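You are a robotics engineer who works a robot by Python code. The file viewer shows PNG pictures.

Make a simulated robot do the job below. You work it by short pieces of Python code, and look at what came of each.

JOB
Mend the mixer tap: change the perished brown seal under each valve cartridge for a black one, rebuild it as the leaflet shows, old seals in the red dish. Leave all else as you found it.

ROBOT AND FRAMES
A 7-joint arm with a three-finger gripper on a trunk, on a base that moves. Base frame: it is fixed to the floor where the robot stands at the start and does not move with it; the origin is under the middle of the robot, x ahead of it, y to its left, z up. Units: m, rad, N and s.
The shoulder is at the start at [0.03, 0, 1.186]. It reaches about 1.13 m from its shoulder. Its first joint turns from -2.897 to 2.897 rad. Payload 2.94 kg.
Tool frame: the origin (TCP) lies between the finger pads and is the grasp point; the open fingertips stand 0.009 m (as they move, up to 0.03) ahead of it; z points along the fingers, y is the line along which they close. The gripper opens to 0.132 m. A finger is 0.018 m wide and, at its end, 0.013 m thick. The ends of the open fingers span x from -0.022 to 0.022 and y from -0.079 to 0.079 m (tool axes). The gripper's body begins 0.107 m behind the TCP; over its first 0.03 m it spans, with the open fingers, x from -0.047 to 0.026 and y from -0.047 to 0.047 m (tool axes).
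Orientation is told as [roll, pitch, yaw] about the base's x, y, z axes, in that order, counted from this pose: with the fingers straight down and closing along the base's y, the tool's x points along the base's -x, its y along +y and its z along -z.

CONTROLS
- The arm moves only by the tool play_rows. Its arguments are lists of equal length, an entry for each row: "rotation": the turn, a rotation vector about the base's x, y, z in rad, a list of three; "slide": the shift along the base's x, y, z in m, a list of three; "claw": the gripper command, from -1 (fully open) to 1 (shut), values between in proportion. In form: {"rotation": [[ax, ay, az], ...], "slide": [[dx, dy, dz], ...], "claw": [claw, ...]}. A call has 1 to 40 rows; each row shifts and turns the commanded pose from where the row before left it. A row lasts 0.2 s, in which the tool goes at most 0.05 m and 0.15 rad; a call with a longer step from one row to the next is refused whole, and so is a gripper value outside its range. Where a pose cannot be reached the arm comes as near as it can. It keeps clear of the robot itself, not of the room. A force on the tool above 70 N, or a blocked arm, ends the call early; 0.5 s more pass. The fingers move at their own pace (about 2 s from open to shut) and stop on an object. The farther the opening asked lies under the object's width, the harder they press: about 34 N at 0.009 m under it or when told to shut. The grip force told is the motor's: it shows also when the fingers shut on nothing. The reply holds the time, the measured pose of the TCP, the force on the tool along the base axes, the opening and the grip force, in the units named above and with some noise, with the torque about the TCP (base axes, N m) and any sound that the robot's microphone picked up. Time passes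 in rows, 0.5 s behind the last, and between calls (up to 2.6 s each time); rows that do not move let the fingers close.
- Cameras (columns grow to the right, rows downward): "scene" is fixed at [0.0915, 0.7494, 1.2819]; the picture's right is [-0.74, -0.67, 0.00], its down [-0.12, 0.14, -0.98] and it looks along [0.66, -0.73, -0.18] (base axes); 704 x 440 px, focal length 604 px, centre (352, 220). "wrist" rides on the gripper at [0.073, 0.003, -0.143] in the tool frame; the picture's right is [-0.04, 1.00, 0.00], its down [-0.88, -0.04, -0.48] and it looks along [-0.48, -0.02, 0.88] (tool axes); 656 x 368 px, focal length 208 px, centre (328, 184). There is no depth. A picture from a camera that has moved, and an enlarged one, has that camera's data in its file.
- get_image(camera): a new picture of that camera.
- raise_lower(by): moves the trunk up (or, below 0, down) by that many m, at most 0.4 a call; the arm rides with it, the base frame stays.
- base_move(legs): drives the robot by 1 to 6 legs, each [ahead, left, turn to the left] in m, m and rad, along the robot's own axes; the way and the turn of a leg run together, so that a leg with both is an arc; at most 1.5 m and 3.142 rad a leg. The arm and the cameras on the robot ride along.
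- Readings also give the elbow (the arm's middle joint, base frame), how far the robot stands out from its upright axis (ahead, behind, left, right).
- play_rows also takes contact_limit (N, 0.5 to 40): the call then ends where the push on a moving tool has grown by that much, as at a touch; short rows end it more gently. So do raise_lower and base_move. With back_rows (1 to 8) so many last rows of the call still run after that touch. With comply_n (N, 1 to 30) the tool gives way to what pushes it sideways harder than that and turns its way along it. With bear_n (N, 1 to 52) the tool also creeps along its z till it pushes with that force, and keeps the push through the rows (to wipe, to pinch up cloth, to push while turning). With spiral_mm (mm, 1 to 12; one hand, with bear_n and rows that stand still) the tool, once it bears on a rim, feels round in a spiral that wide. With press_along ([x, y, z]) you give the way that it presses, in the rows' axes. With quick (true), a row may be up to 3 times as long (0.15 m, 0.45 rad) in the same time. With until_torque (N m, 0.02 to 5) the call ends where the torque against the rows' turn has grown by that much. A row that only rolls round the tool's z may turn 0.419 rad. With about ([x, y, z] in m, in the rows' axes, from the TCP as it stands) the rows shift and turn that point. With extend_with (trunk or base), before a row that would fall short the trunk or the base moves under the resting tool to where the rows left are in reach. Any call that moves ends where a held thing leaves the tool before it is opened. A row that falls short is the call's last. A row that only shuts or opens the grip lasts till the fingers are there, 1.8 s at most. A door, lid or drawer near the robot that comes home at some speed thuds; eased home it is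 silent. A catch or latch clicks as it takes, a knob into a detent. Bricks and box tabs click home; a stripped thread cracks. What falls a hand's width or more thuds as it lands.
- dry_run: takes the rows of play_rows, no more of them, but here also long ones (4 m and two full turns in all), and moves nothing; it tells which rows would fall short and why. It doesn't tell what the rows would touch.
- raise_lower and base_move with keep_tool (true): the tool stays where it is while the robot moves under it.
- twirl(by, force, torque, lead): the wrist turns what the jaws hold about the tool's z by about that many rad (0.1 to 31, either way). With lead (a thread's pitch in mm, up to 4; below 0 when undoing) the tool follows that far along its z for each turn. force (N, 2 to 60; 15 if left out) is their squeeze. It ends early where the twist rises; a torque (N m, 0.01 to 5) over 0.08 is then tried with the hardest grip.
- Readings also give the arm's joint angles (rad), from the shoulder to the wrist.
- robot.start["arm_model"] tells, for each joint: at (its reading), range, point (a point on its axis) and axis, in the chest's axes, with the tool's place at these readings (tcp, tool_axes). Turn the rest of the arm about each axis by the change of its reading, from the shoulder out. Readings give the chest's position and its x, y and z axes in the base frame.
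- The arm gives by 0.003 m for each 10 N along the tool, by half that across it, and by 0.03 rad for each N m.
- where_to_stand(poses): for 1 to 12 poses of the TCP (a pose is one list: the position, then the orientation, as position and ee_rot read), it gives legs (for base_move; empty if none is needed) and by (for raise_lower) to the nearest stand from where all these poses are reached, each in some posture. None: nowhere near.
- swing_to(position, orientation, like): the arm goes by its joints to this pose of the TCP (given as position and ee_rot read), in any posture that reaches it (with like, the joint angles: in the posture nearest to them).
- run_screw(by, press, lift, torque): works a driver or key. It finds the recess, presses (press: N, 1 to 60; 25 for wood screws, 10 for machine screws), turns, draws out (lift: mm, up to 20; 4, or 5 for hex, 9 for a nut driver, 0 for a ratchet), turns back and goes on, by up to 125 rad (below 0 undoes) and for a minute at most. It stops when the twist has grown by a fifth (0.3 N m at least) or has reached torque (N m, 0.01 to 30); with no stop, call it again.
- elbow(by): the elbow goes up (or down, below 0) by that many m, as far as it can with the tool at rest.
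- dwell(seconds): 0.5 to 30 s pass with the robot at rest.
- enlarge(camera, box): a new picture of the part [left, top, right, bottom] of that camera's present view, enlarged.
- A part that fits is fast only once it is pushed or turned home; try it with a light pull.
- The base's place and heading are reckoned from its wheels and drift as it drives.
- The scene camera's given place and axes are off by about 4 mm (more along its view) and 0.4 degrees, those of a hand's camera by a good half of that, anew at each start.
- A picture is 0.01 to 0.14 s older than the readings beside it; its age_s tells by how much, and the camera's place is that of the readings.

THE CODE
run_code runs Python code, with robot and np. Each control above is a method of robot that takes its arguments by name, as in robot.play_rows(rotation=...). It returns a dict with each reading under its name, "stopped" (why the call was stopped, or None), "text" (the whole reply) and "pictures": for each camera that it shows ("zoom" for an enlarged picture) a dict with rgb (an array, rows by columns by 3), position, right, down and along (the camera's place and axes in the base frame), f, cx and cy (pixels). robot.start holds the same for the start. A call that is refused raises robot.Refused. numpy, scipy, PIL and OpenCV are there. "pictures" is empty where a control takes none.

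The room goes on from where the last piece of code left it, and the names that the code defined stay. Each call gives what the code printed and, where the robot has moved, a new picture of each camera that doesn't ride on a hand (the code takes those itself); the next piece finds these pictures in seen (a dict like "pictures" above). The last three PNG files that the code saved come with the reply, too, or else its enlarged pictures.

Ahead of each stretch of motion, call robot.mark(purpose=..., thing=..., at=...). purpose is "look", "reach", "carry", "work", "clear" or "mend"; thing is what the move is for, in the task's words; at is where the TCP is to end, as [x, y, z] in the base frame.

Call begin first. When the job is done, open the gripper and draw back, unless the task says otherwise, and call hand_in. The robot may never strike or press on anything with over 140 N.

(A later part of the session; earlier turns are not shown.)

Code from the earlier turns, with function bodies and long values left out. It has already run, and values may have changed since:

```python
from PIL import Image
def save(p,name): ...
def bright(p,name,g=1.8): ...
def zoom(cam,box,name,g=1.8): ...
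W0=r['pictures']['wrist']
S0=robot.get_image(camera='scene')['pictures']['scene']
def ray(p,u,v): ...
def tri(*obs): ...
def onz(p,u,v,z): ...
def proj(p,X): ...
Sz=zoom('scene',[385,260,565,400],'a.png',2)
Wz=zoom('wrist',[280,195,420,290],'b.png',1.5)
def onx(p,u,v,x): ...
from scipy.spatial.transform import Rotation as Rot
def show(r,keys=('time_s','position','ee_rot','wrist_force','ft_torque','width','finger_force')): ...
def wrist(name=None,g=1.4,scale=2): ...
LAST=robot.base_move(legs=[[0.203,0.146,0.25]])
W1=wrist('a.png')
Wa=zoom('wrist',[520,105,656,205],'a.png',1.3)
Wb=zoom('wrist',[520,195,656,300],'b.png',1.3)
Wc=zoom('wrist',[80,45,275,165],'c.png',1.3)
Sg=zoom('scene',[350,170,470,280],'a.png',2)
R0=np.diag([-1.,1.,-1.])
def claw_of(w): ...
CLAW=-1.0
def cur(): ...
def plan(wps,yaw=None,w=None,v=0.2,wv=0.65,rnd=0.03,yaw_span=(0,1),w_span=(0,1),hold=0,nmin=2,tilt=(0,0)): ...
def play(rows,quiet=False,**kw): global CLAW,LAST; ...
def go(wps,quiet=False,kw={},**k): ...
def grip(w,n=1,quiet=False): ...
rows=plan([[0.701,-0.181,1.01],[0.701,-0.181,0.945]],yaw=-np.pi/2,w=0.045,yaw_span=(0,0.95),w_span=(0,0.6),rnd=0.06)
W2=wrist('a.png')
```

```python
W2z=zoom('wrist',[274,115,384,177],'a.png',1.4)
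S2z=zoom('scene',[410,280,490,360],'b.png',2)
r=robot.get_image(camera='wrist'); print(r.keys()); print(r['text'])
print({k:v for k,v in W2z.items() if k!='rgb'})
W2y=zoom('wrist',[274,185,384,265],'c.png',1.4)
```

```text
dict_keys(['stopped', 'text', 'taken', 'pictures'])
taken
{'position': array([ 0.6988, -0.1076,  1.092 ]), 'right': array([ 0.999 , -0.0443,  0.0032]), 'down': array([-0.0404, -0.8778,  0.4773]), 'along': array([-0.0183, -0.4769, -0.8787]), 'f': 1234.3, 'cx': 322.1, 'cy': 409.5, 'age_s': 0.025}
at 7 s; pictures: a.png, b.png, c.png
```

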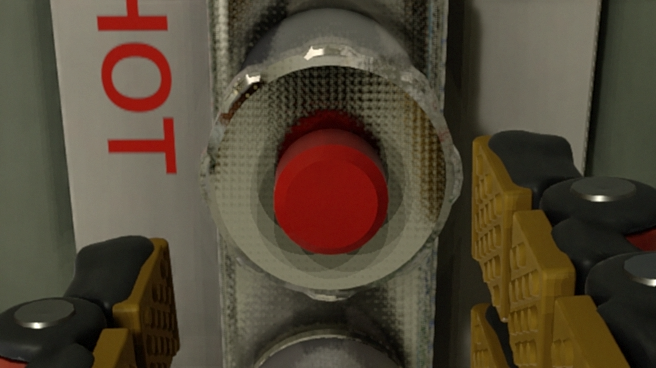

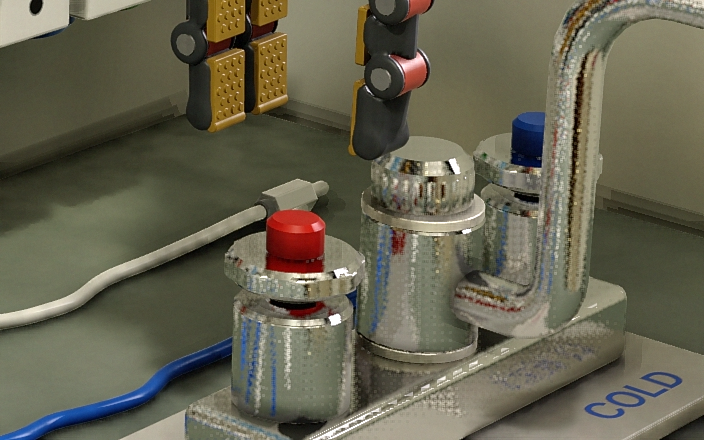

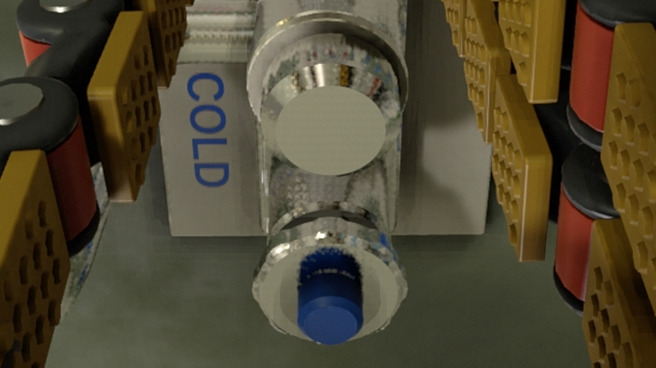

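```python
from scipy.optimize import least_squares
def camM(p): return np.array([p['right'],p['down'],p['along']],float).T
def corr(p,c):
    M=camM(p); U,_,Vt=np.linalg.svd(M); M=U@Vt
    q=dict(p); q['position']=np.array(p['position'])+M@c[:3]; M2=M@Rot.from_rotvec(c[3:6]).as_matrix()
    q['right'],q['down'],q['along']=M2.T; return q
def toolpose(r): return np.array(r['position'],float),Rot.from_euler('xyz',r['ee_rot']).as_matrix()@R0
T2=toolpose(LAST)
# camera in tool frame
print('cam in tool',T2[1].T@(W2z['position']-T2[0]), T2[1].T@camM(W2z))
Wc2=zoom('wrist',[274,130,384,192],'a.png',1.6)
def big(p,box,name,s=4,g=1.6,marks=(),polys=()):
    import cv2
    l,t,r_,b=box
    a=np.clip(np.asarray(p['rgb'])[t:b,l:r_].astype(float)*g,0,255).astype('uint8')
    a=cv2.resize(a,None,fx=s,fy=s,interpolation=cv2.INTER_CUBIC).copy()
    for poly,col in polys:
        q=((np.array(poly)-[l,t])*s-0.5)
        for x,y in q: cv2.circle(a,(int(round(x)),int(round(y))),1,col,-1)
    for m in marks:
        x,y=(np.array(m)-[l,t])*s-0.5; cv2.drawMarker(a,(int(round(x)),int(round(y))),(0,255,255),cv2.MARKER_CROSS,12,1)
    Image.fromarray(a).save(name)
big(W2z,(130,90,530,368),'a.png',3)
big(S2z,(160,0,460,300),'b.png',3,2.2)
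print(Wc2['cx'],Wc2['cy'])
```

```text
cam in tool [ 0.0725561   0.0017492  -0.14556804] [[-4.31006771e-02 -8.78324853e-01 -4.76042743e-01]
 [ 9.99057574e-01 -3.79139460e-02 -2.03634009e-02]
 [-1.59733401e-04 -4.76537800e-01  8.79119348e-01]]
322.1 320.5
at 7 s; pictures: a.png, b.png
```

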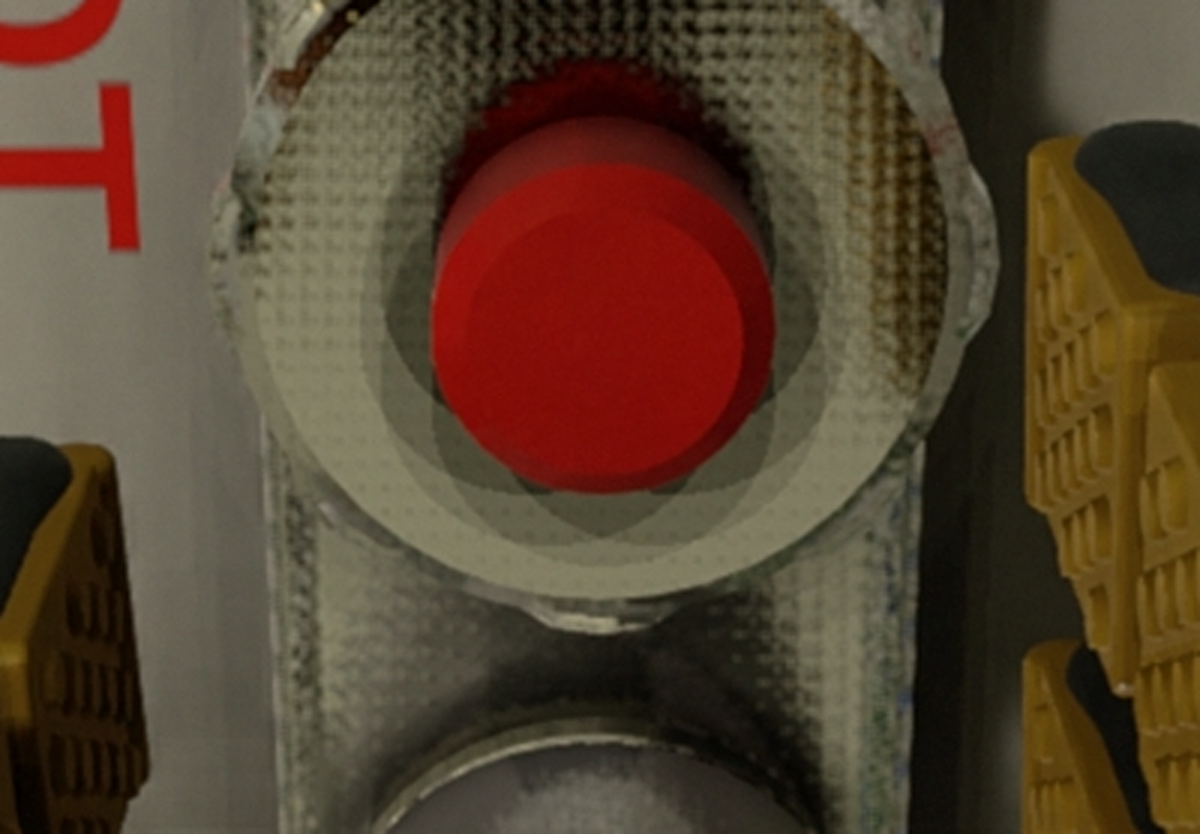

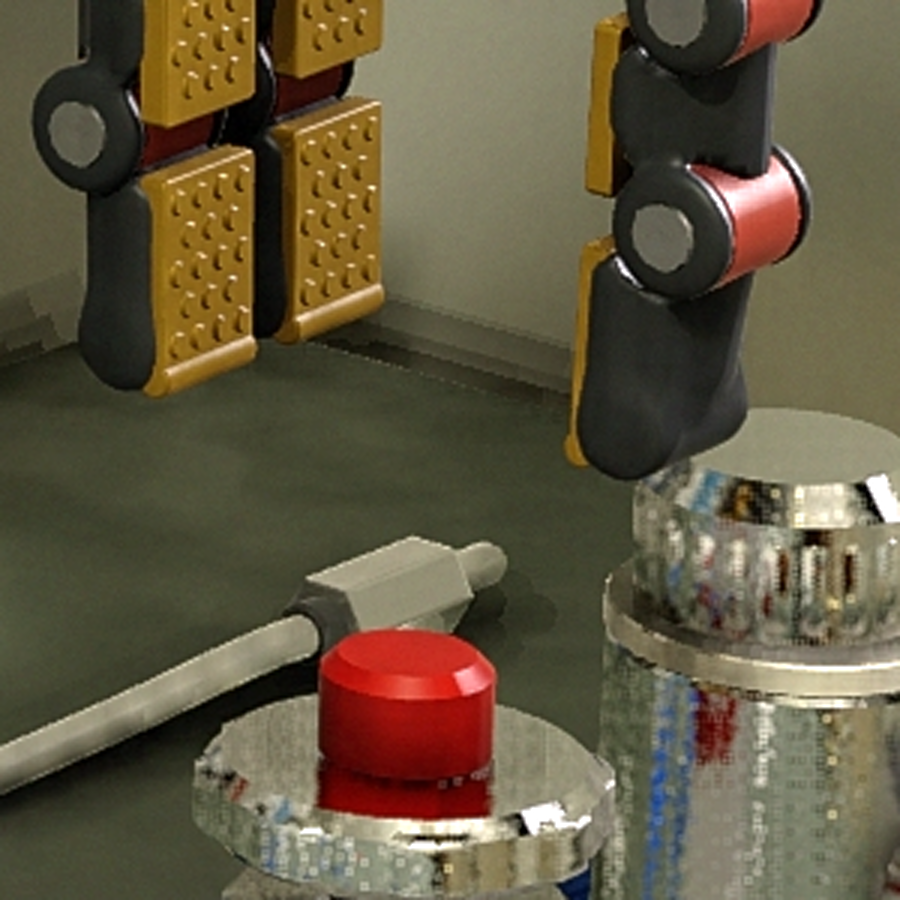

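```python
for i in range(4):
    p=wrist(); print(p['position'],p['along'])
print(W2['position'])
LAST=robot.dwell(seconds=0.5); show(LAST)
p=wrist(); T=toolpose(LAST); print(p['position'],T[1].T@(p['position']-T[0]))
```

```text
[ 0.6988 -0.1076  1.092 ] [-0.0183 -0.4769 -0.8787]
[ 0.6988 -0.1076  1.092 ] [-0.0183 -0.4769 -0.8787]
[ 0.6988 -0.1076  1.092 ] [-0.0183 -0.4769 -0.8787]
[ 0.6988 -0.1076  1.092 ] [-0.0183 -0.4769 -0.8787]
[ 0.6988 -0.1076  1.092 ]
{'time_s': 7.8, 'position': [0.6975, -0.1805, 0.9464], 'ee_rot': [0.002, -0.001, -1.572], 'wrist_force': [-0.3, -0.1, -0.7], 'ft_torque': [-0.01, -0.04, -0.03], 'width': 0.0444, 'finger_force': 0.0} STOP: None
    ['mean force: [0.03, 0.01, -0.28]']
[ 0.6991 -0.1078  1.0919] [ 0.07255634  0.00180363 -0.14556931]
at 8 s; pictures: scene
```

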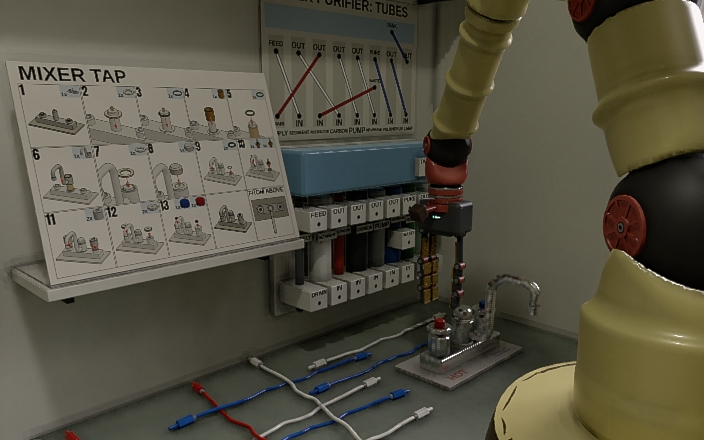

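```python
T0=toolpose(robot.start); T1=toolpose(dict(position=[0.6558,-0.0029,1.0534],ee_rot=[0.002,0.003,0.253]))
for T,p in ((T0,W0),(T1,W1),(T2,W2)): print((T[1].T@(p['position']-T[0])).round(4),(T[1].T@camM(p))[:,2].round(4),(T[1].T@camM(p))[:,0].round(4))
def inv(box,s,x,y): return (box[0]+x/s,box[1]+y/s)
bw=(130,90);bs=(160,0)
capW=inv(bw,3,605,341); capS=inv(bs,3,407,653)
print('cap',tri((W2z,*capW),(S2z,*capS)), tri((W2z,*capW),(Wc,419,267)))
# finger corners
for n,w_,s_ in (('near +x',(1030,150),(163,392)),('near -x',(1027,500),(257,360)),('far +x',(1024,657),(297,340)),('single +x',(113,450),(567,460))):
    X,res=tri((W2z,*inv(bw,3,*w_)),(S2z,*inv(bs,3,*s_)))
    print(n,X,res,(T2[1].T@(X-T2[0])).round(4))
    for zt in (0.024,0.027,0.030):
        o,d=ray(W2z,*inv(bw,3,*w_)); o=T2[1].T@(o-T2[0]); d=T2[1].T@d
        print('    ',zt,(o+d*(zt-o[2])/d[2]).round(4))
```

```text
[ 0.073   0.0044 -0.1434] [-0.4771 -0.0231  0.8785] [-0.0445  0.999   0.0021]
[ 0.074   0.0037 -0.1444] [-0.4761 -0.0218  0.8791] [-0.0417  0.9992  0.0022]
[ 0.0726  0.0017 -0.1456] [-0.476  -0.0204  0.8791] [-4.310e-02  9.991e-01 -2.000e-04]
cap (array([ 0.7012, -0.1764,  0.8844]), [0.0042, 0.0042]) (array([ 0.6981, -0.1774,  0.8893]), [0.0002, 0.0002])
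near +x [ 0.7225 -0.1572  0.9153] [0.0043, 0.0043] [0.0232 0.025  0.0313]
     0.024 [0.0226 0.0208 0.024 ]
     0.027 [0.0217 0.0211 0.027 ]
     0.03 [0.0208 0.0215 0.03  ]
near -x [ 0.7224 -0.1755  0.9149] [0.0041, 0.0041] [0.0049 0.0249 0.0317]
     0.024 [0.0052 0.0209 0.024 ]
     0.027 [0.004  0.0212 0.027 ]
     0.03 [0.0028 0.0216 0.03  ]
far +x [ 0.7224 -0.1837  0.9155] [0.0043, 0.0043] [-0.0033  0.0249  0.0311]
     0.024 [-0.0031  0.0209  0.024 ]
     0.027 [-0.0045  0.0212  0.027 ]
     0.03 [-0.0058  0.0215  0.03  ]
single +x [ 0.6764 -0.17    0.9156] [0.0043, 0.0043] [ 0.0103 -0.0211  0.0308]
     0.024 [ 0.0097 -0.0234  0.024 ]
     0.027 [ 0.0086 -0.0239  0.027 ]
     0.03 [ 0.0075 -0.0243  0.03  ]
at 8 s; pictures: none, as the robot has not moved
```

```python
CAMP=np.array([0.073,0.0031,-0.143]); _M=T2[1].T@camM(W2); U,_,Vt=np.linalg.svd(_M); CAMR=U@Vt
def repose(p,T=None):
    T=T or toolpose(LAST); q=dict(p); q['position']=T[0]+T[1]@CAMP; q['right'],q['down'],q['along']=(T[1]@CAMR).T; q['T']=T; return q
def wz(box,name,g=1.4): return repose(zoom('wrist',box,name,g))
def ww(name=None,g=1.4): return repose(wrist(name,g))
W2r=repose(W2z,T2)
print(onz(W2r,*capW,0.8865), onz(repose(W2y,T2),331,325,0.8865), onz(repose(W2y,T2),331,131,0.890))
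HOT=onz(W2r,*capW,0.8865)[:2]
robot.mark(purpose='reach',thing='red cap of the hot valve',at=[*HOT,0.9065])
go([[*HOT,0.9065]],yaw=-np.pi/2,w=0.032,v=0.06)
W3=wz([274,125,384,187],'a.png')
S3=zoom('scene',[410,290,490,350],'b.png',2)
```

```text
[ 0.6993 -0.1772  0.8865] [ 0.6933 -0.3287  0.8865] [ 0.6962 -0.2551  0.89  ]
{'time_s': 9.4, 'position': [0.6994, -0.1758, 0.9073], 'ee_rot': [0.0, 0.004, -1.57], 'wrist_force': [-0.6, 0.0, 0.5], 'ft_torque': [0.01, 0.01, -0.03], 'width': 0.0323, 'finger_force': 0.1} STOP: None
    ["joints allow a turn about the tool's z of: [1.92, -3.84]"]
at 9 s; pictures: scene, a.png, b.png
```

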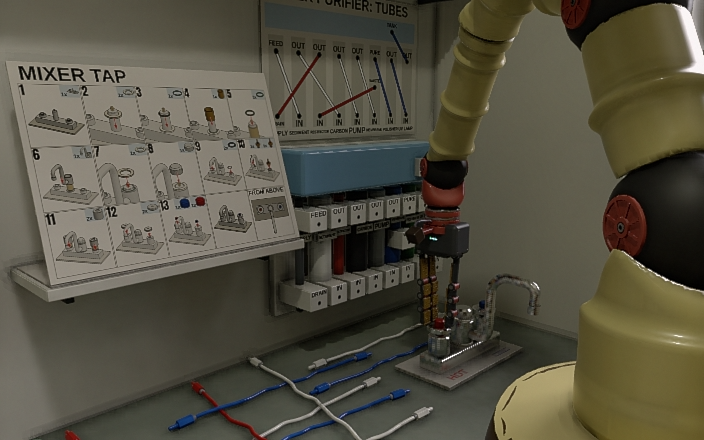

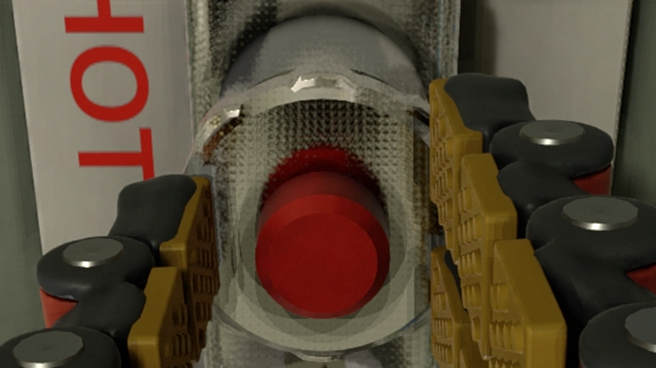

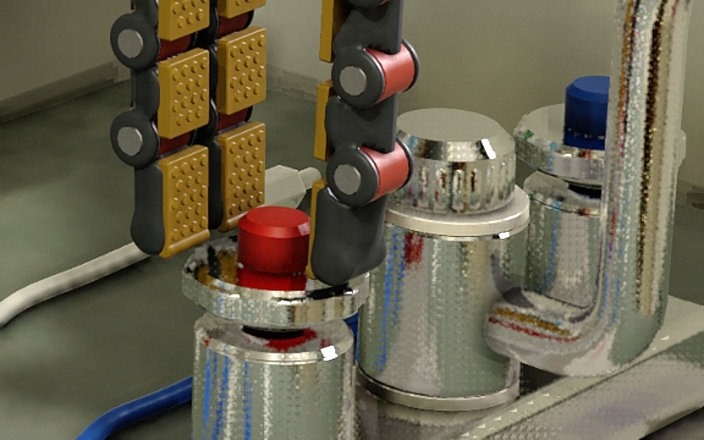

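```python
def circ(c,r,z,n=72): 
    a=np.linspace(0,2*np.pi,n,endpoint=False); return np.c_[c[0]+r*np.cos(a),c[1]+r*np.sin(a),np.full(n,z)]
def over(p,circles,name,box=None,s=2,g=1.5,marks=()):
    cols=[(0,255,255),(255,255,0),(255,0,255),(0,255,0),(255,255,255)]
    polys=[([proj(p,X) for X in circ(*c)],cols[i%5]) for i,c in enumerate(circles)]
    h,w_=p['rgb'].shape[:2]
    big(p,box or (0,0,w_,h),name,s,g,marks=[proj(p,m) for m in marks],polys=polys)
def intool(X,T=None):
    T=T or toolpose(LAST); return (T[1].T@(np.array(X)-T[0])).round(4)
print(tri((W2r,*capW),(W3,323,265)), onz(W3,323,265,0.8865), intool(onz(W3,323,265,0.8865)))
over(W3,[(HOT,0.008,0.8865),(HOT,0.01,0.8845),(HOT,0.01,0.8745),(HOT,0.021,0.8745)],'a.png',box=(150,60,500,368),s=3)
over(W2r,[(HOT,0.008,0.8865),(HOT,0.01,0.8845),(HOT,0.01,0.8745),(HOT,0.021,0.8745)],'b.png',box=(150,20,500,328),s=3)
```

```text
(array([ 0.6994, -0.177 ,  0.8873]), [0.0001, 0.0001]) [ 0.6994 -0.1773  0.8865] [-0.0016 -0.      0.0208]
at 9 s; pictures: a.png, b.png
```

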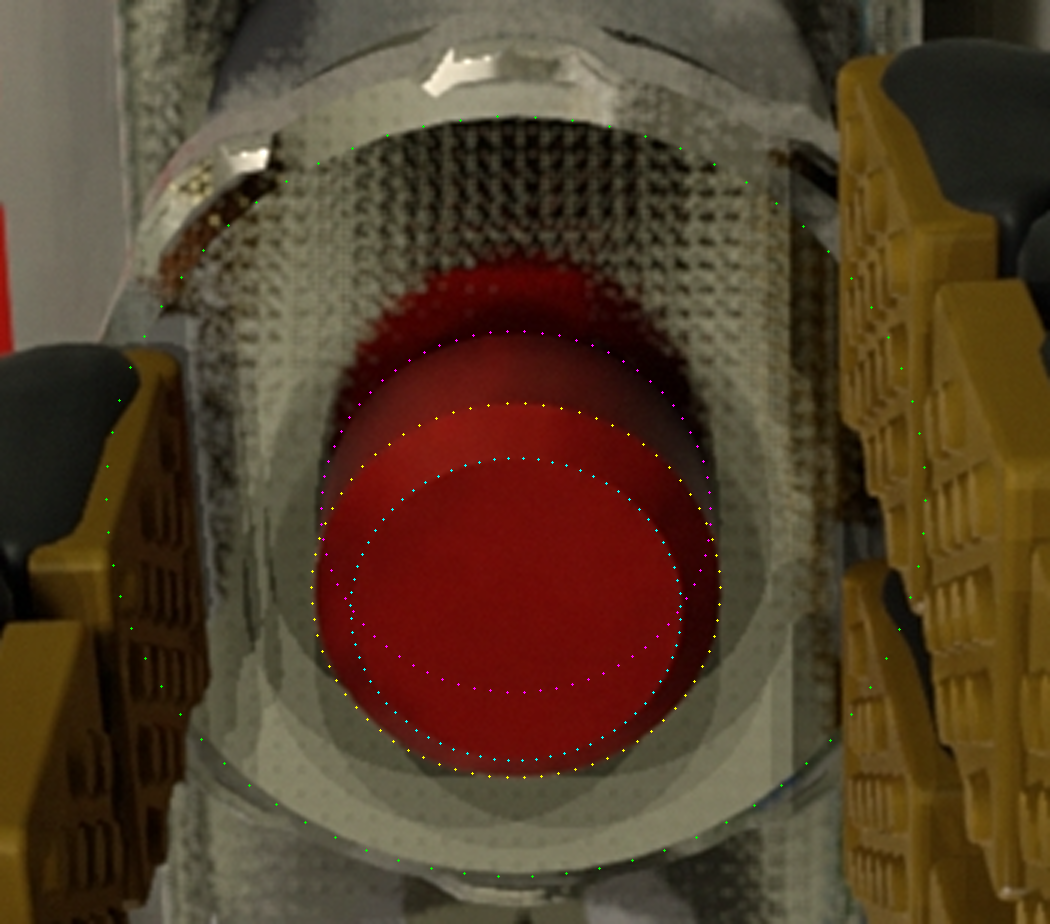

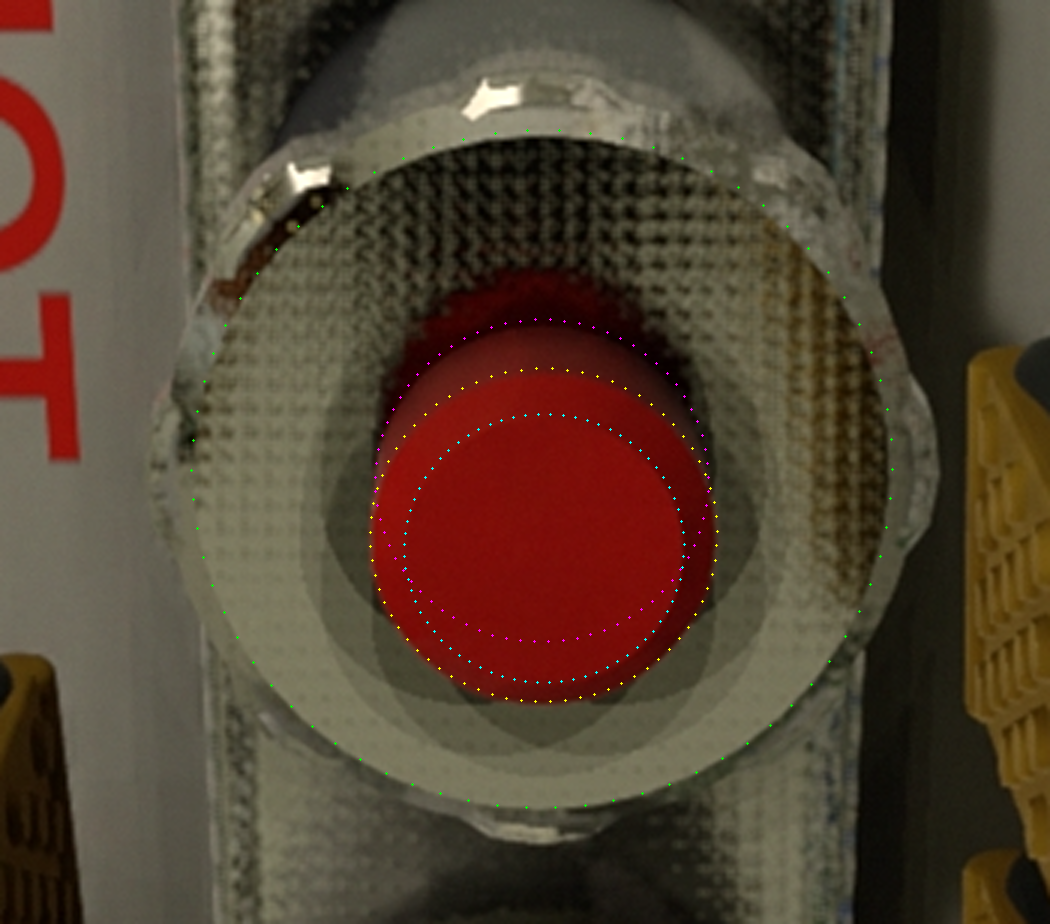

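```python
HOT=np.array([0.6994,-0.1772])
go([[*HOT,0.9066]],yaw=-np.pi/2,w=0.024,v=0.03,quiet=True)
grip(0.012,n=2)
Gcap=dict(LAST)
robot.mark(purpose='work',thing='red cap (light pull)',at=[*HOT,0.925])
rows=dict(rotation=[[0,0,0]]*9,slide=[[0,0,0.002]]*9,claw=[CLAW]*9)
play(rows,contact_limit=12)
W4=wz([274,125,384,187],'a.png')
S4=zoom('scene',[410,290,490,350],'b.png',2)
```

```text
{'time_s': 11.6, 'position': [0.7, -0.1784, 0.9061], 'ee_rot': [-0.009, -0.002, -1.569], 'wrist_force': [-0.8, -0.2, 0.8], 'ft_torque': [0.02, 0.04, 0.0], 'width': 0.019, 'finger_force': 20.2} STOP: None
    ['mean force: [-0.56, 0.14, 0.24]', "joints allow a turn about the tool's z of: [1.92, -3.84]"]
{'time_s': 13.8, 'position': [0.7, -0.1793, 0.9242], 'ee_rot': [-0.007, -0.002, -1.569], 'wrist_force': [-0.2, -1.0, 0.1], 'ft_torque': [0.01, 0.03, 0.01], 'width': 0.019, 'finger_force': 19.8} STOP: None
    ["joints allow a turn about the tool's z of: [1.92, -3.84]", 'heard: pop']
at 14 s; pictures: scene, a.png, b.png
```

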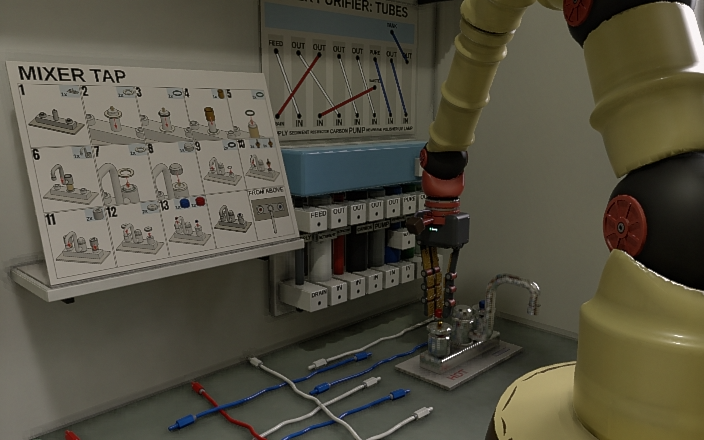

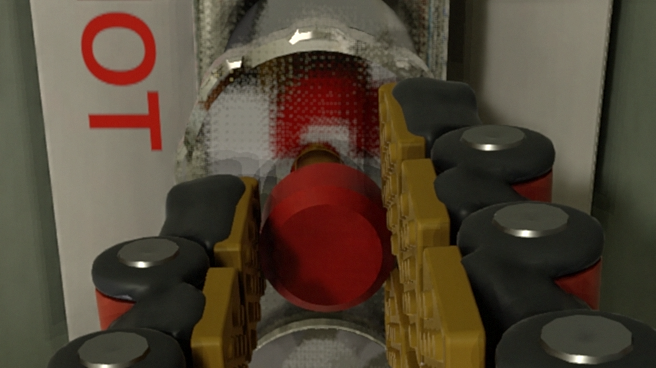

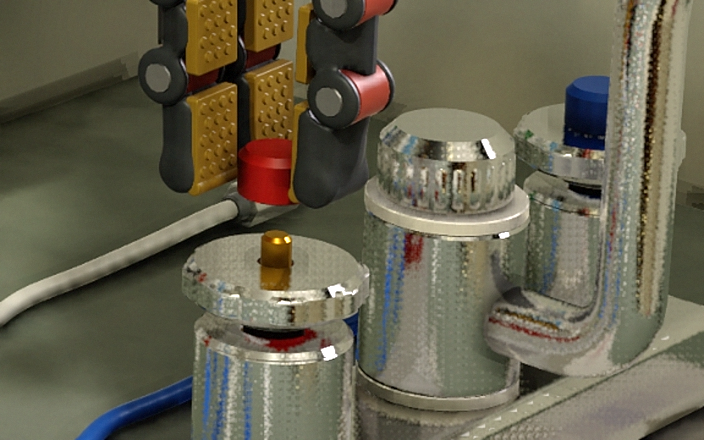

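```python
W1r=repose(W1,T1)
for n,(u,v) in dict(white1_end=(620,182),w1b=(665,196),w1c=(740,222),w1d=(790,240),white2_end=(824,177),blue_end=(581,249),red_end=(897,172),edge1=(560,2),edge2=(700,50),edge3=(900,108),plateFL=(531,181)).items(): print(n,onz(W1r,u/2,v/2,0.785))
W2f=repose(W2,T2)
for n,(u,v) in dict(white_end=(506,22),blue=(629,71),edge=(314,0),edge2=(400,290),plateFL=(559,171),plateBL=(755,170),plateFR=(589,472),plateBR=(727,472)).items(): print(n,onz(W2f,u/2,v/2,0.785),onz(W2f,u/2,v/2,0.79))
print('plate FL',tri((W2f,559/2,171/2),(repose(Wc,T1),597,142)),'BL',tri((W2f,755/2,170/2),(repose(Wc,T1),577,343)))
X=onz(W4,326,254,LAST['position'][2]-0.0196); print(X,intool(X))
over(W4,[(X[:2],0.008,X[2]),(X[:2],0.01,X[2]-0.002),(X[:2],0.01,X[2]-0.012),(HOT,0.004,0.8745),(HOT,0.021,0.8745)],'a.png',box=(150,20,500,328),s=3)
```

```text
white1_end [ 0.6209 -0.0432  0.785 ]
w1b [ 6.239e-01 -7.000e-04  7.850e-01]
w1c [0.6314 0.0737 0.785 ]
w1d [0.6373 0.1259 0.785 ]
white2_end [0.5785 0.1361 0.785 ]
blue_end [ 0.6877 -0.0702  0.785 ]
red_end [0.561  0.1986 0.785 ]
edge1 [ 0.5065 -0.109   0.785 ]
edge2 [0.5127 0.003  0.785 ]
edge3 [0.5155 0.1778 0.785 ]
plateFL [ 0.6368 -0.122   0.785 ]
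white_end [ 0.6179 -0.0429  0.785 ] [ 0.6192 -0.044   0.79  ]
blue [ 0.6866 -0.069   0.785 ] [ 0.6868 -0.0696  0.79  ]
edge [ 0.5124 -0.0286  0.785 ] [ 0.5155 -0.0299  0.79  ]
edge2 [ 0.5038 -0.1966  0.785 ] [ 0.507  -0.1951  0.79  ]
plateFL [ 0.6362 -0.1211  0.785 ] [ 0.6373 -0.1209  0.79  ]
plateBL [ 0.7659 -0.1263  0.785 ] [ 0.7649 -0.126   0.79  ]
plateFR [ 0.6243 -0.3833  0.785 ] [ 0.6255 -0.3788  0.79  ]
plateBR [ 0.7572 -0.3896  0.785 ] [ 0.7563 -0.385   0.79  ]
plate FL (array([ 0.6375, -0.1208,  0.7911]), [0.0, 0.0]) BL (array([ 0.7647, -0.1256,  0.7921]), [0.0004, 0.0004])
[ 0.7004 -0.1787  0.9046] [0.0006 0.0005 0.0196]
at 14 s; pictures: a.png
```

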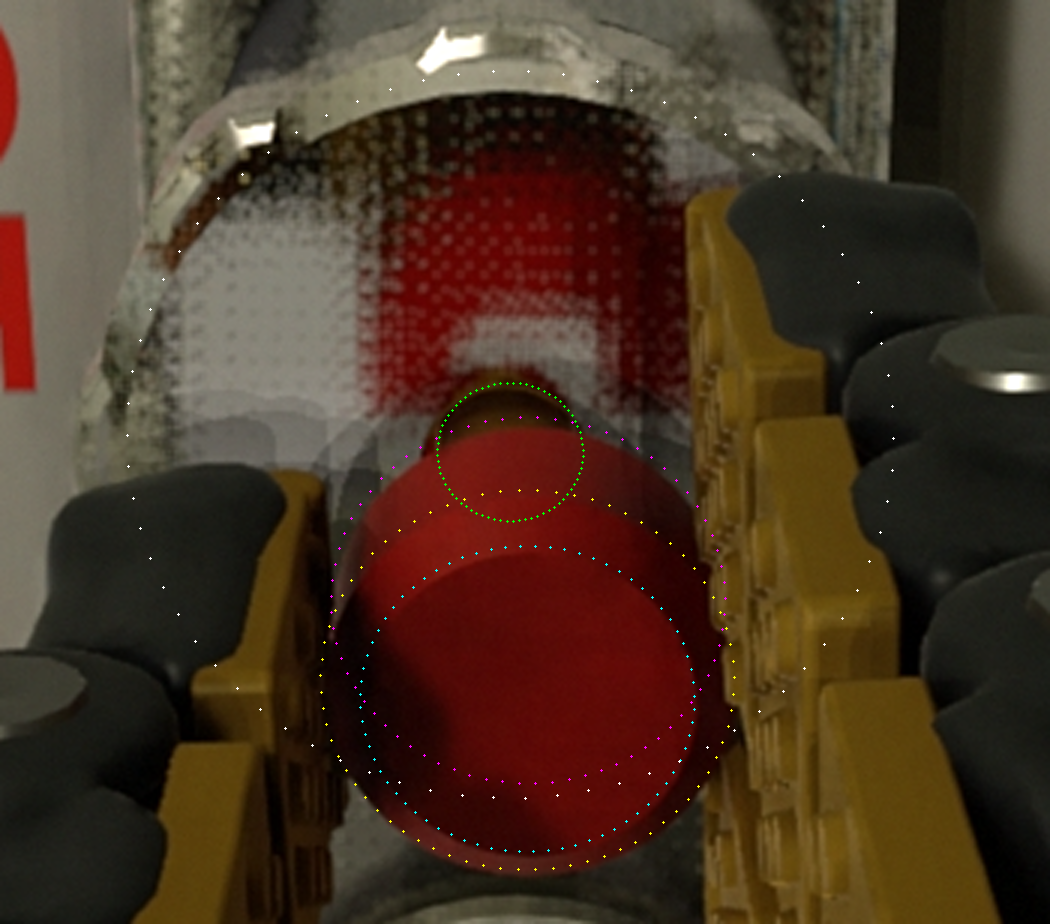

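```python
print(onz(W2r,178,174,0.791),onz(W3,156,205,0.791),onz(W4,161,150,0.791))
p=wrist(); T=toolpose(LAST); print(T[1].T@(p['position']-T[0]),(T[1].T@camM(p)-CAMR).round(4))
big(W2r,(120,100,220,200),'a.png',5);big(W3,(100,130,200,230),'b.png',5);big(W4,(100,80,200,180),'c.png',5)
```

```text
[ 0.661  -0.2008  0.791 ] [ 0.6609 -0.2041  0.791 ] [ 0.6604 -0.2015  0.791 ]
[ 0.07400715  0.00313343 -0.14287373] [[-0.0028 -0.0007  0.0017]
 [-0.0001 -0.0029 -0.0006]
 [-0.0007  0.0017  0.0009]]
at 14 s; pictures: a.png, b.png, c.png
```

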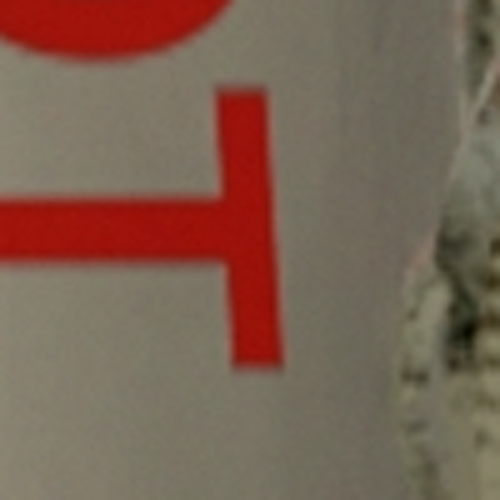

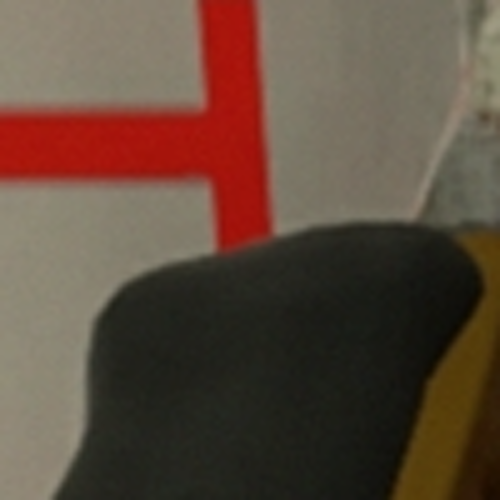

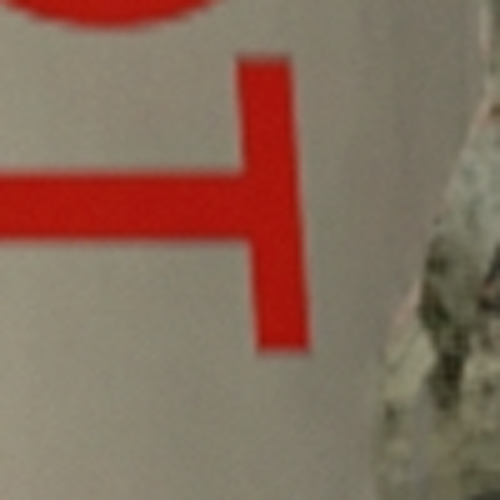

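```python
def repose(p,T=None):
    T=T or toolpose(LAST); q=dict(p); q['position']=T[0]+T[1]@CAMP; q['right'],q['down'],q['along']=(T[1]@CAMR).T; q['T']=T
    q['raw']={k:v for k,v in p.items()}; return q
W4raw=dict(W4); W4raw.update({k:p[k] for k in ('position','right','down','along')})
print('reposed',onz(W2r,165.2,152.2,0.791),onz(W3,142.6,165.6,0.791),onz(W4,149.8,127.8,0.791))
print('raw',onz(W2z,165.2,152.2,0.792),onz(W4raw,149.8,127.8,0.792))
# handle's near edge
print('handle edge reposed',onz(W2r,330,65.5,0.8745),onz(W3,323,99,0.8745),onz(W4,316,50.5,0.8745))
print('handle edge raw',onz(W2z,330,65.5,0.876),onz(W4raw,316,50.5,0.876))
```

```text
reposed [ 0.6584 -0.1951  0.791 ] [ 0.6589 -0.1947  0.791 ] [ 0.6584 -0.196   0.791 ]
raw [ 0.6568 -0.196   0.792 ] [ 0.6586 -0.1939  0.792 ]
handle edge reposed [ 0.7    -0.1566  0.8745] [ 0.7003 -0.1562  0.8745] [ 0.6996 -0.1573  0.8745]
handle edge raw [ 0.6987 -0.1572  0.876 ] [ 0.6997 -0.1554  0.876 ]
at 14 s; pictures: none, as the robot has not moved
```

```python
def down(d,step=0.001,limit=3,dxy=(0,0),quiet=False):
    n=int(np.ceil(d/step)); sl=[[0,0,-step] for i in range(n)]
    k=min(2,n)
    for i in range(k): sl[i][0]=dxy[0]/k; sl[i][1]=dxy[1]/k
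    return play(dict(rotation=[[0,0,0]]*n,slide=sl,claw=[CLAW]*n),contact_limit=limit,quiet=quiet)
P_cap=np.array([0.57,-0.13])
robot.mark(purpose='carry',thing='red cap',at=[*P_cap,0.817])
go([[0.66,-0.16,0.935],[*P_cap,0.90],[*P_cap,0.824]],yaw=-np.pi/2,v=0.18,rnd=0.04)
down(0.018,step=0.0012,limit=3)
W5=wz([274,125,384,187],'a.png')
S5=zoom('scene',[440,370,520,430],'b.png',2)
```

```text
{'time_s': 16.0, 'position': [0.5717, -0.1269, 0.824], 'ee_rot': [-0.002, -0.003, -1.57], 'wrist_force': [0.3, 0.3, 0.8], 'ft_torque': [0.03, 0.03, -0.05], 'width': 0.019, 'finger_force': 20.3} STOP: None
    ["joints allow a turn about the tool's z of: [2.094, -3.84]"]
{'time_s': 18.9, 'position': [0.5709, -0.1295, 0.8102], 'ee_rot': [0.0, 0.001, -1.571], 'wrist_force': [0.9, 0.1, -0.1], 'ft_torque': [-0.01, 0.02, -0.01], 'width': 0.019, 'finger_force': 20.0} STOP: stopped in row 12: the force on the tool changed by as much as was asked; the commanded pose now lies on the row's line, as far along as the tool got
    ["joints allow a turn about the tool's z of: [2.094, -3.84]", "stopped in row 12: the force on the tool changed by as much as was asked; the commanded pose now lies on the row's line, as far along as the tool got"]
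at 19 s; pictures: scene, a.png, b.png
```

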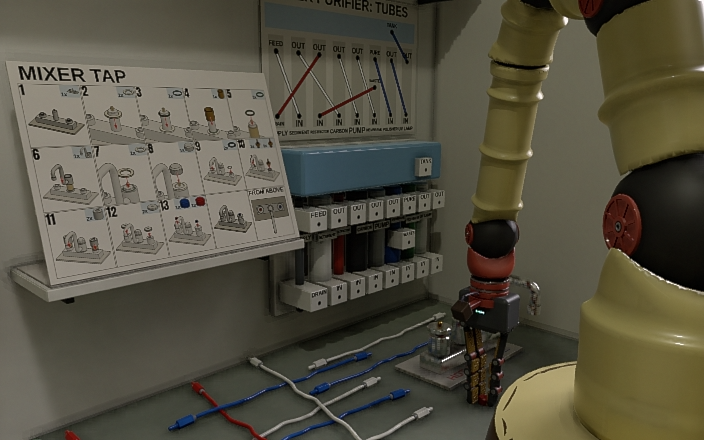

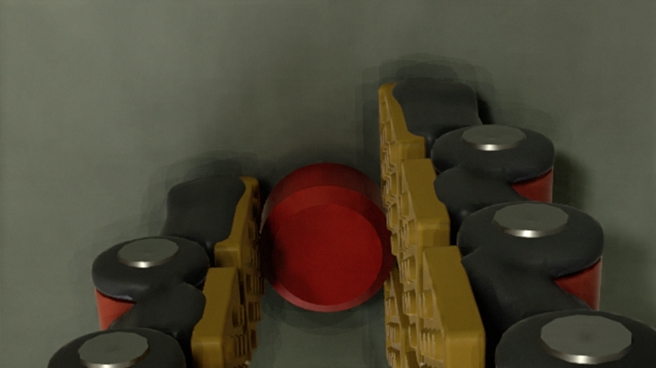

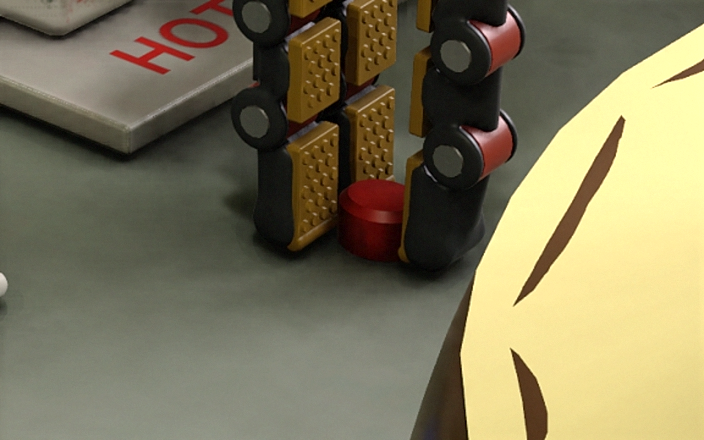

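```python
ZT=0.7785
# shift the scene camera so that the cap's top centre matches my frame
o,d=ray(S2z,*capS); Xc=np.array([*HOT,0.8865]); SH=(Xc-o)-d*((Xc-o)@d); print(SH)
def rs(p): q=dict(p); q['position']=np.array(p['position'])+SH; return q
def sz(box,name,g=2): return rs(zoom('scene',box,name,g))
S2r=rs(S2z)
over(S2r,[(HOT,0.021,0.8745),(HOT,0.0235,0.8665),(HOT,0.021,0.856),(HOT,0.021,0.820),(HOT,0.01,0.8845)],'a.png',box=(200,190,400,440),s=4,g=2.2)
over(rs(S4),[(HOT,0.021,0.8745),(HOT,0.004,0.882)],'b.png',box=(160,200,400,400),s=4,g=2.2)
```

```text
[-0.00449792 -0.00410664  0.00259759]
at 19 s; pictures: a.png, b.png
```

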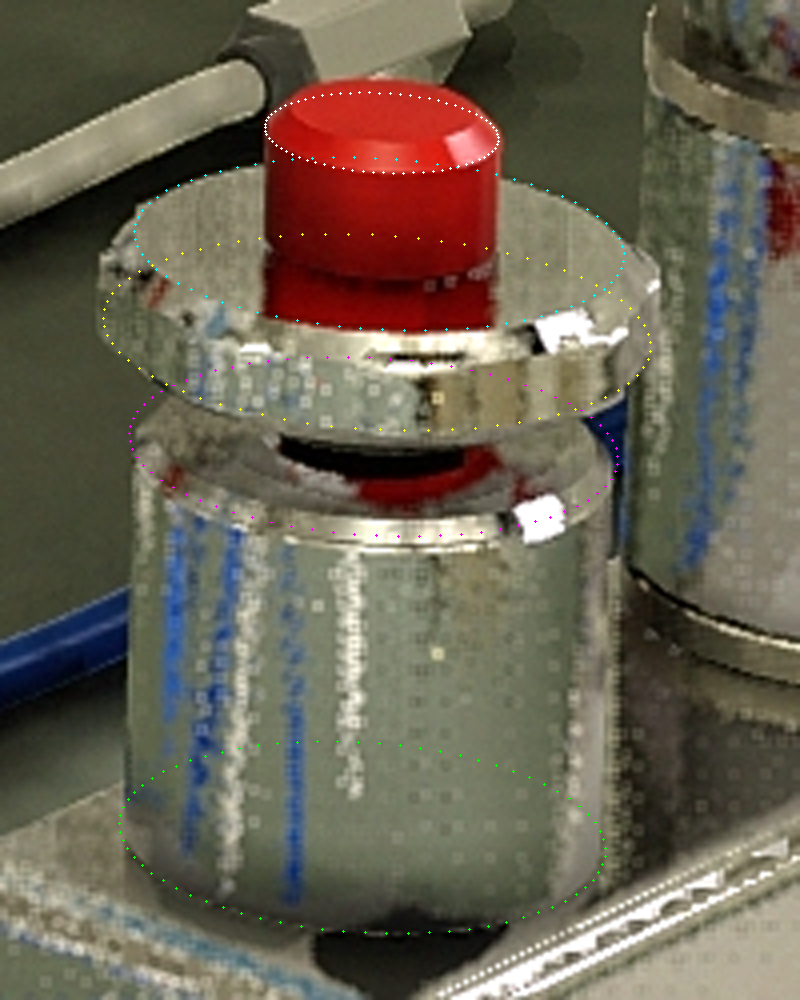

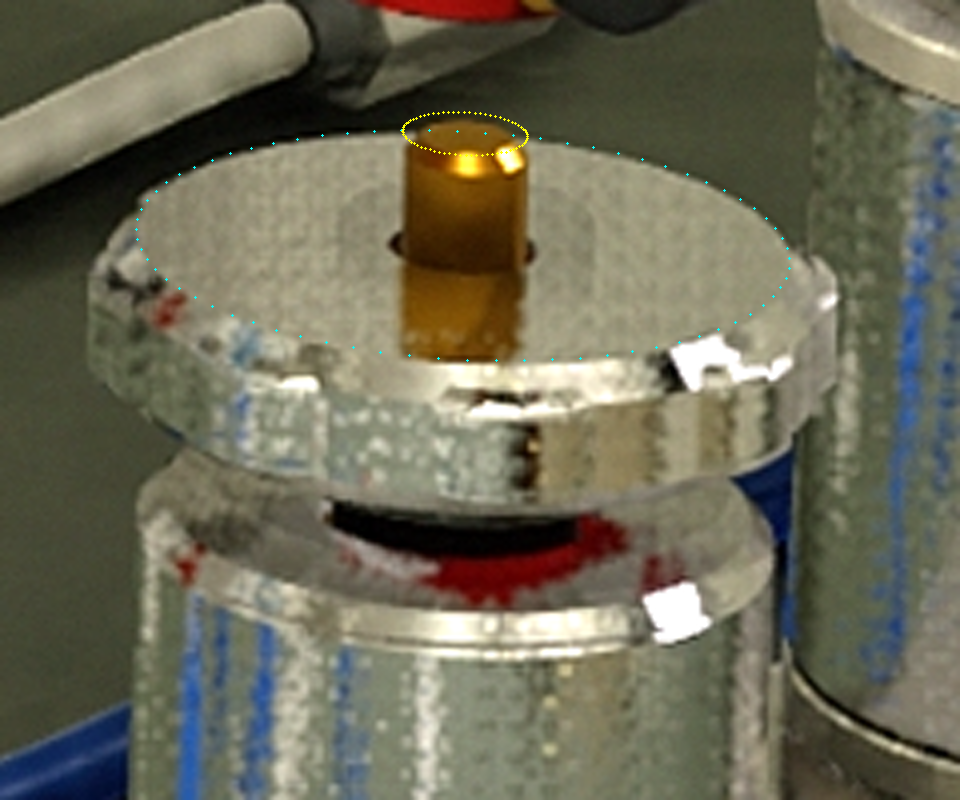

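```python
CMDP=np.array([0.5702,-0.1288,0.8102]); CMDE=np.array([0.002,0.0,-1.5705])
def cur(): return CMDP.copy(),Rot.from_euler('xyz',CMDE)
import inspect
_plan=plan
def plan(wps,**k):
    global LAST
    keep=LAST; LAST=dict(keep); LAST['ee_rot']=CMDE.tolist()
    try: return _plan(wps,**k)
    finally: LAST=keep
def wrap(a): return (a+np.pi)%(2*np.pi)-np.pi
def meas_e(r):
    e=np.array(r['ee_rot'],float); e[2]=CMDE[2]+wrap(e[2]-CMDE[2]); return e
def resync():
    global CMDP,CMDE
    CMDP=np.array(LAST['position'],float); CMDE=meas_e(LAST)
def play(rows,quiet=False,gain=0.25,**kw):
    global LAST,CLAW,CMDP,CMDE
    n=len(rows['claw'])
    for i in range(0,n,40):
        part={k:v[i:i+40] for k,v in rows.items()}
        LAST=robot.play_rows(**part,**kw); CLAW=part['claw'][-1]
        m=np.array(LAST['position'],float); st=LAST.get('stopped')
        k=len(part['claw'])
        if st:
            import re
            g=re.search(r'row (\d+)',st); k=int(g.group(1)) if g else k
        R=Rot.from_euler('xyz',CMDE); y0=CMDE[2]
        for j in range(k):
            CMDP=CMDP+np.array(part['slide'][j]); R=Rot.from_rotvec(part['rotation'][j])*R; y0+=part['rotation'][j][2]
        CMDE=R.as_euler('xyz'); CMDE[2]=y0+wrap(CMDE[2]-y0)
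        if st or 'bear_n' in kw:
            d=np.array(part['slide'][k-1],float)
            if 'bear_n' in kw: d=np.array([0,0,1.])
            if np.linalg.norm(d)>0: d/=np.linalg.norm(d); CMDP=CMDP+d*((m-CMDP)@d)
            if abs(part['rotation'][k-1][2])>0.005: CMDE[2]=meas_e(LAST)[2]
            if st: break
        elif np.linalg.norm(LAST['wrist_force'])<2.5:
            CMDP=CMDP+gain*(m-CMDP); CMDE=CMDE+gain*(meas_e(LAST)-CMDE)
    if not quiet: show(LAST); print('    cmd',CMDP.round(4),CMDE.round(3))
    return LAST
def show(r,keys=('time_s','position','ee_rot','wrist_force','ft_torque','width','finger_force')):
    print(*[f"{k}={r.get(k)}" for k in keys])
    extra=[l for l in r['text'].split('\n') if not any(l.startswith(k) for k in ('time_s','position','ee_rot','wrist_force','ft_torque','width','finger_force','joint angles','elbow','trunk travel','robot x','stands out','chest','joints allow'))]
    if extra: print('   ',extra)
SET={'capH':CMDP.copy()}
YH=-np.pi/2
robot.mark(purpose='clear',thing='red cap',at=[*CMDP[:2],0.85])
grip(0.032,quiet=True)
robot.mark(purpose='reach',thing='handle of the hot valve',at=[*HOT,0.8955])
go([[*CMDP[:2],0.90],[0.64,-0.155,0.945],[*HOT,0.945],[*HOT,0.918]],yaw=YH,w=0.062,w_span=(0.15,0.6),v=0.18,rnd=0.035)
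W6=wz([274,115,384,177],'a.png')
over(W6,[(HOT,0.021,0.8745),(HOT,0.003,0.8815),(HOT,0.0045,0.8745)],'a.png',box=(130,30,530,368),s=3)
S6=sz([440,370,520,430],'b.png')
```

```text
time_s=22.3 position=[0.6993, -0.1776, 0.9181] ee_rot=[0.002, -0.006, -1.571] wrist_force=[-0.2, -0.1, -0.2] ft_torque=[0.01, 0.01, 0.0] width=0.0614 finger_force=0.0
    cmd [ 0.6994 -0.1773  0.918 ] [ 0.    -0.002 -1.571]
at 22 s; pictures: scene, a.png, b.png
```

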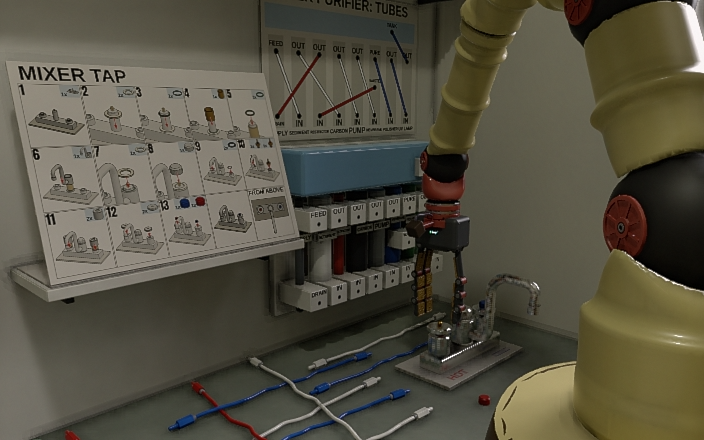

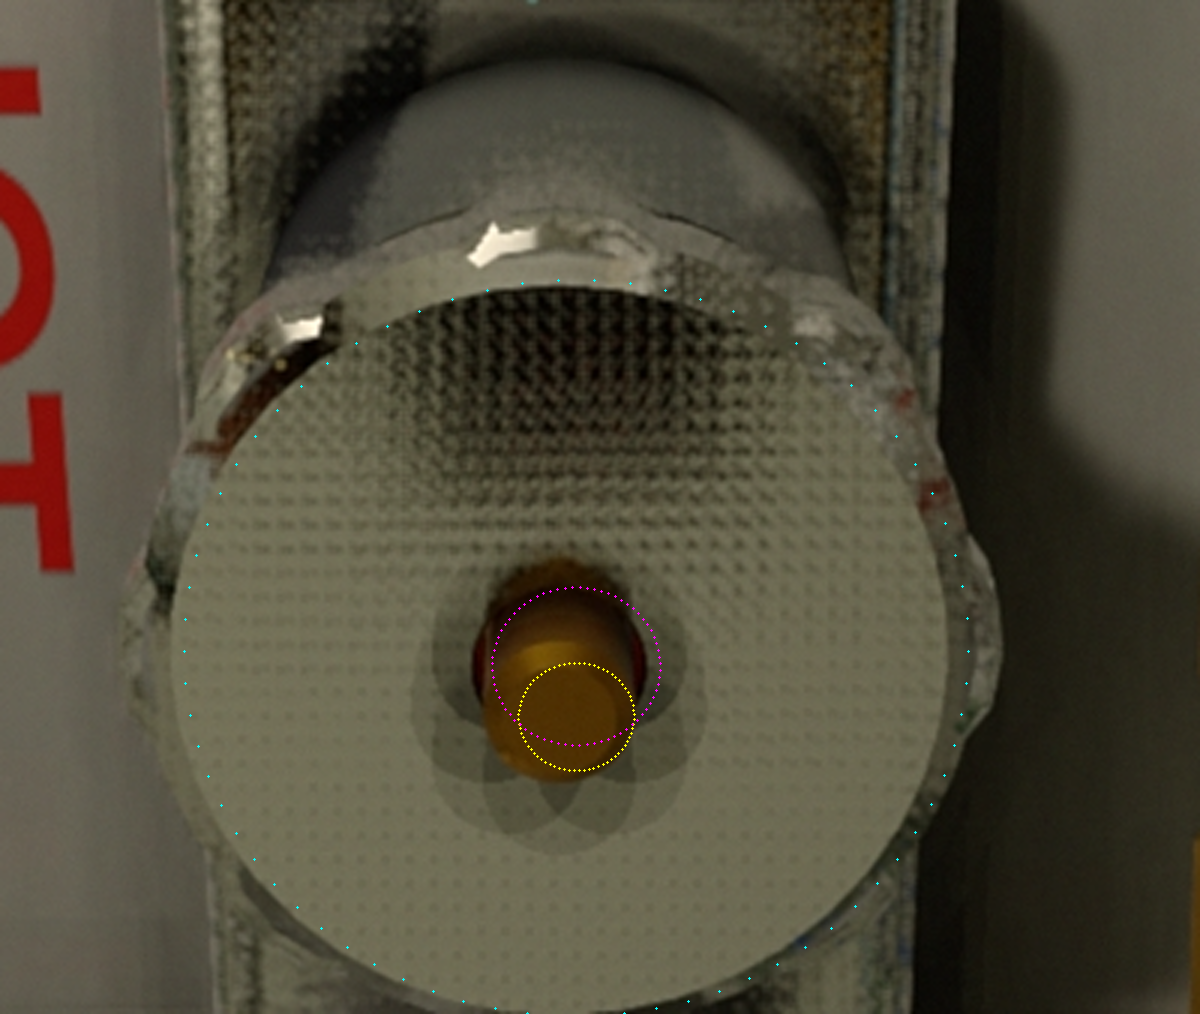

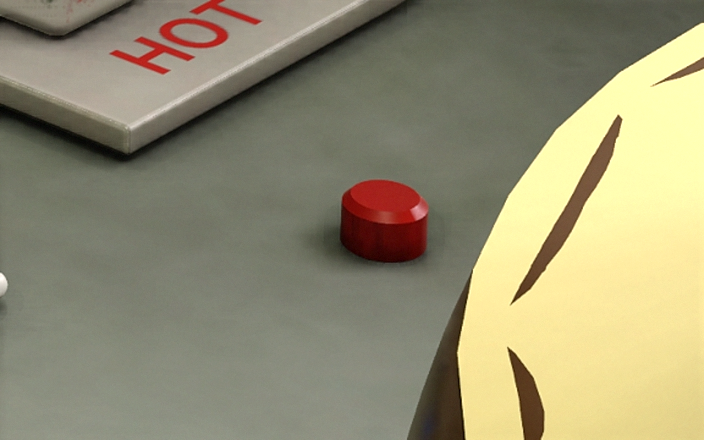

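```python
HOT=np.array([0.6989,-0.1775])
def up(d,step=0.003,limit=12,quiet=False):
    n=int(np.ceil(d/step)); return play(dict(rotation=[[0,0,0]]*n,slide=[[0,0,d/n]]*n,claw=[CLAW]*n),contact_limit=limit,quiet=quiet)
go([[*HOT,0.8950]],yaw=YH,w=0.056,v=0.06)
grip(0.039,n=2)
PICK={'handleH':CMDP.copy()}
W7=wz([264,115,394,188],'a.png')
robot.mark(purpose='work',thing='handle of the hot valve (draw off the stem)',at=[*HOT,0.92])
up(0.024,limit=15)
W8=wz([264,115,394,188],'b.png')
S8=sz([410,290,490,350],'c.png')
```

```text
time_s=23.3 position=[0.7002, -0.1772, 0.8978] ee_rot=[0.002, -0.006, -1.569] wrist_force=[-0.3, -0.4, -0.1] ft_torque=[0.01, 0.0, -0.01] width=0.0553 finger_force=0.0
    cmd [ 0.6992 -0.1774  0.8957] [ 0.    -0.002 -1.57 ]
time_s=24.7 position=[0.7003, -0.1775, 0.8976] ee_rot=[-0.001, -0.003, -1.571] wrist_force=[-1.7, 0.4, 0.6] ft_torque=[-0.01, 0.06, -0.01] width=0.0439 finger_force=16.2
    ['mean force: [-0.99, -0.21, 0.01]']
    cmd [ 0.6995 -0.1774  0.8962] [ 0.    -0.002 -1.571]
time_s=26.8 position=[0.6993, -0.1781, 0.9186] ee_rot=[0.0, -0.003, -1.569] wrist_force=[-0.2, 0.1, -0.2] ft_torque=[-0.05, -0.02, 0.0] width=0.0439 finger_force=16.6
    cmd [ 0.6994 -0.1776  0.9198] [ 0.    -0.002 -1.57 ]
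at 27 s; pictures: scene, a.png, b.png, c.png
```

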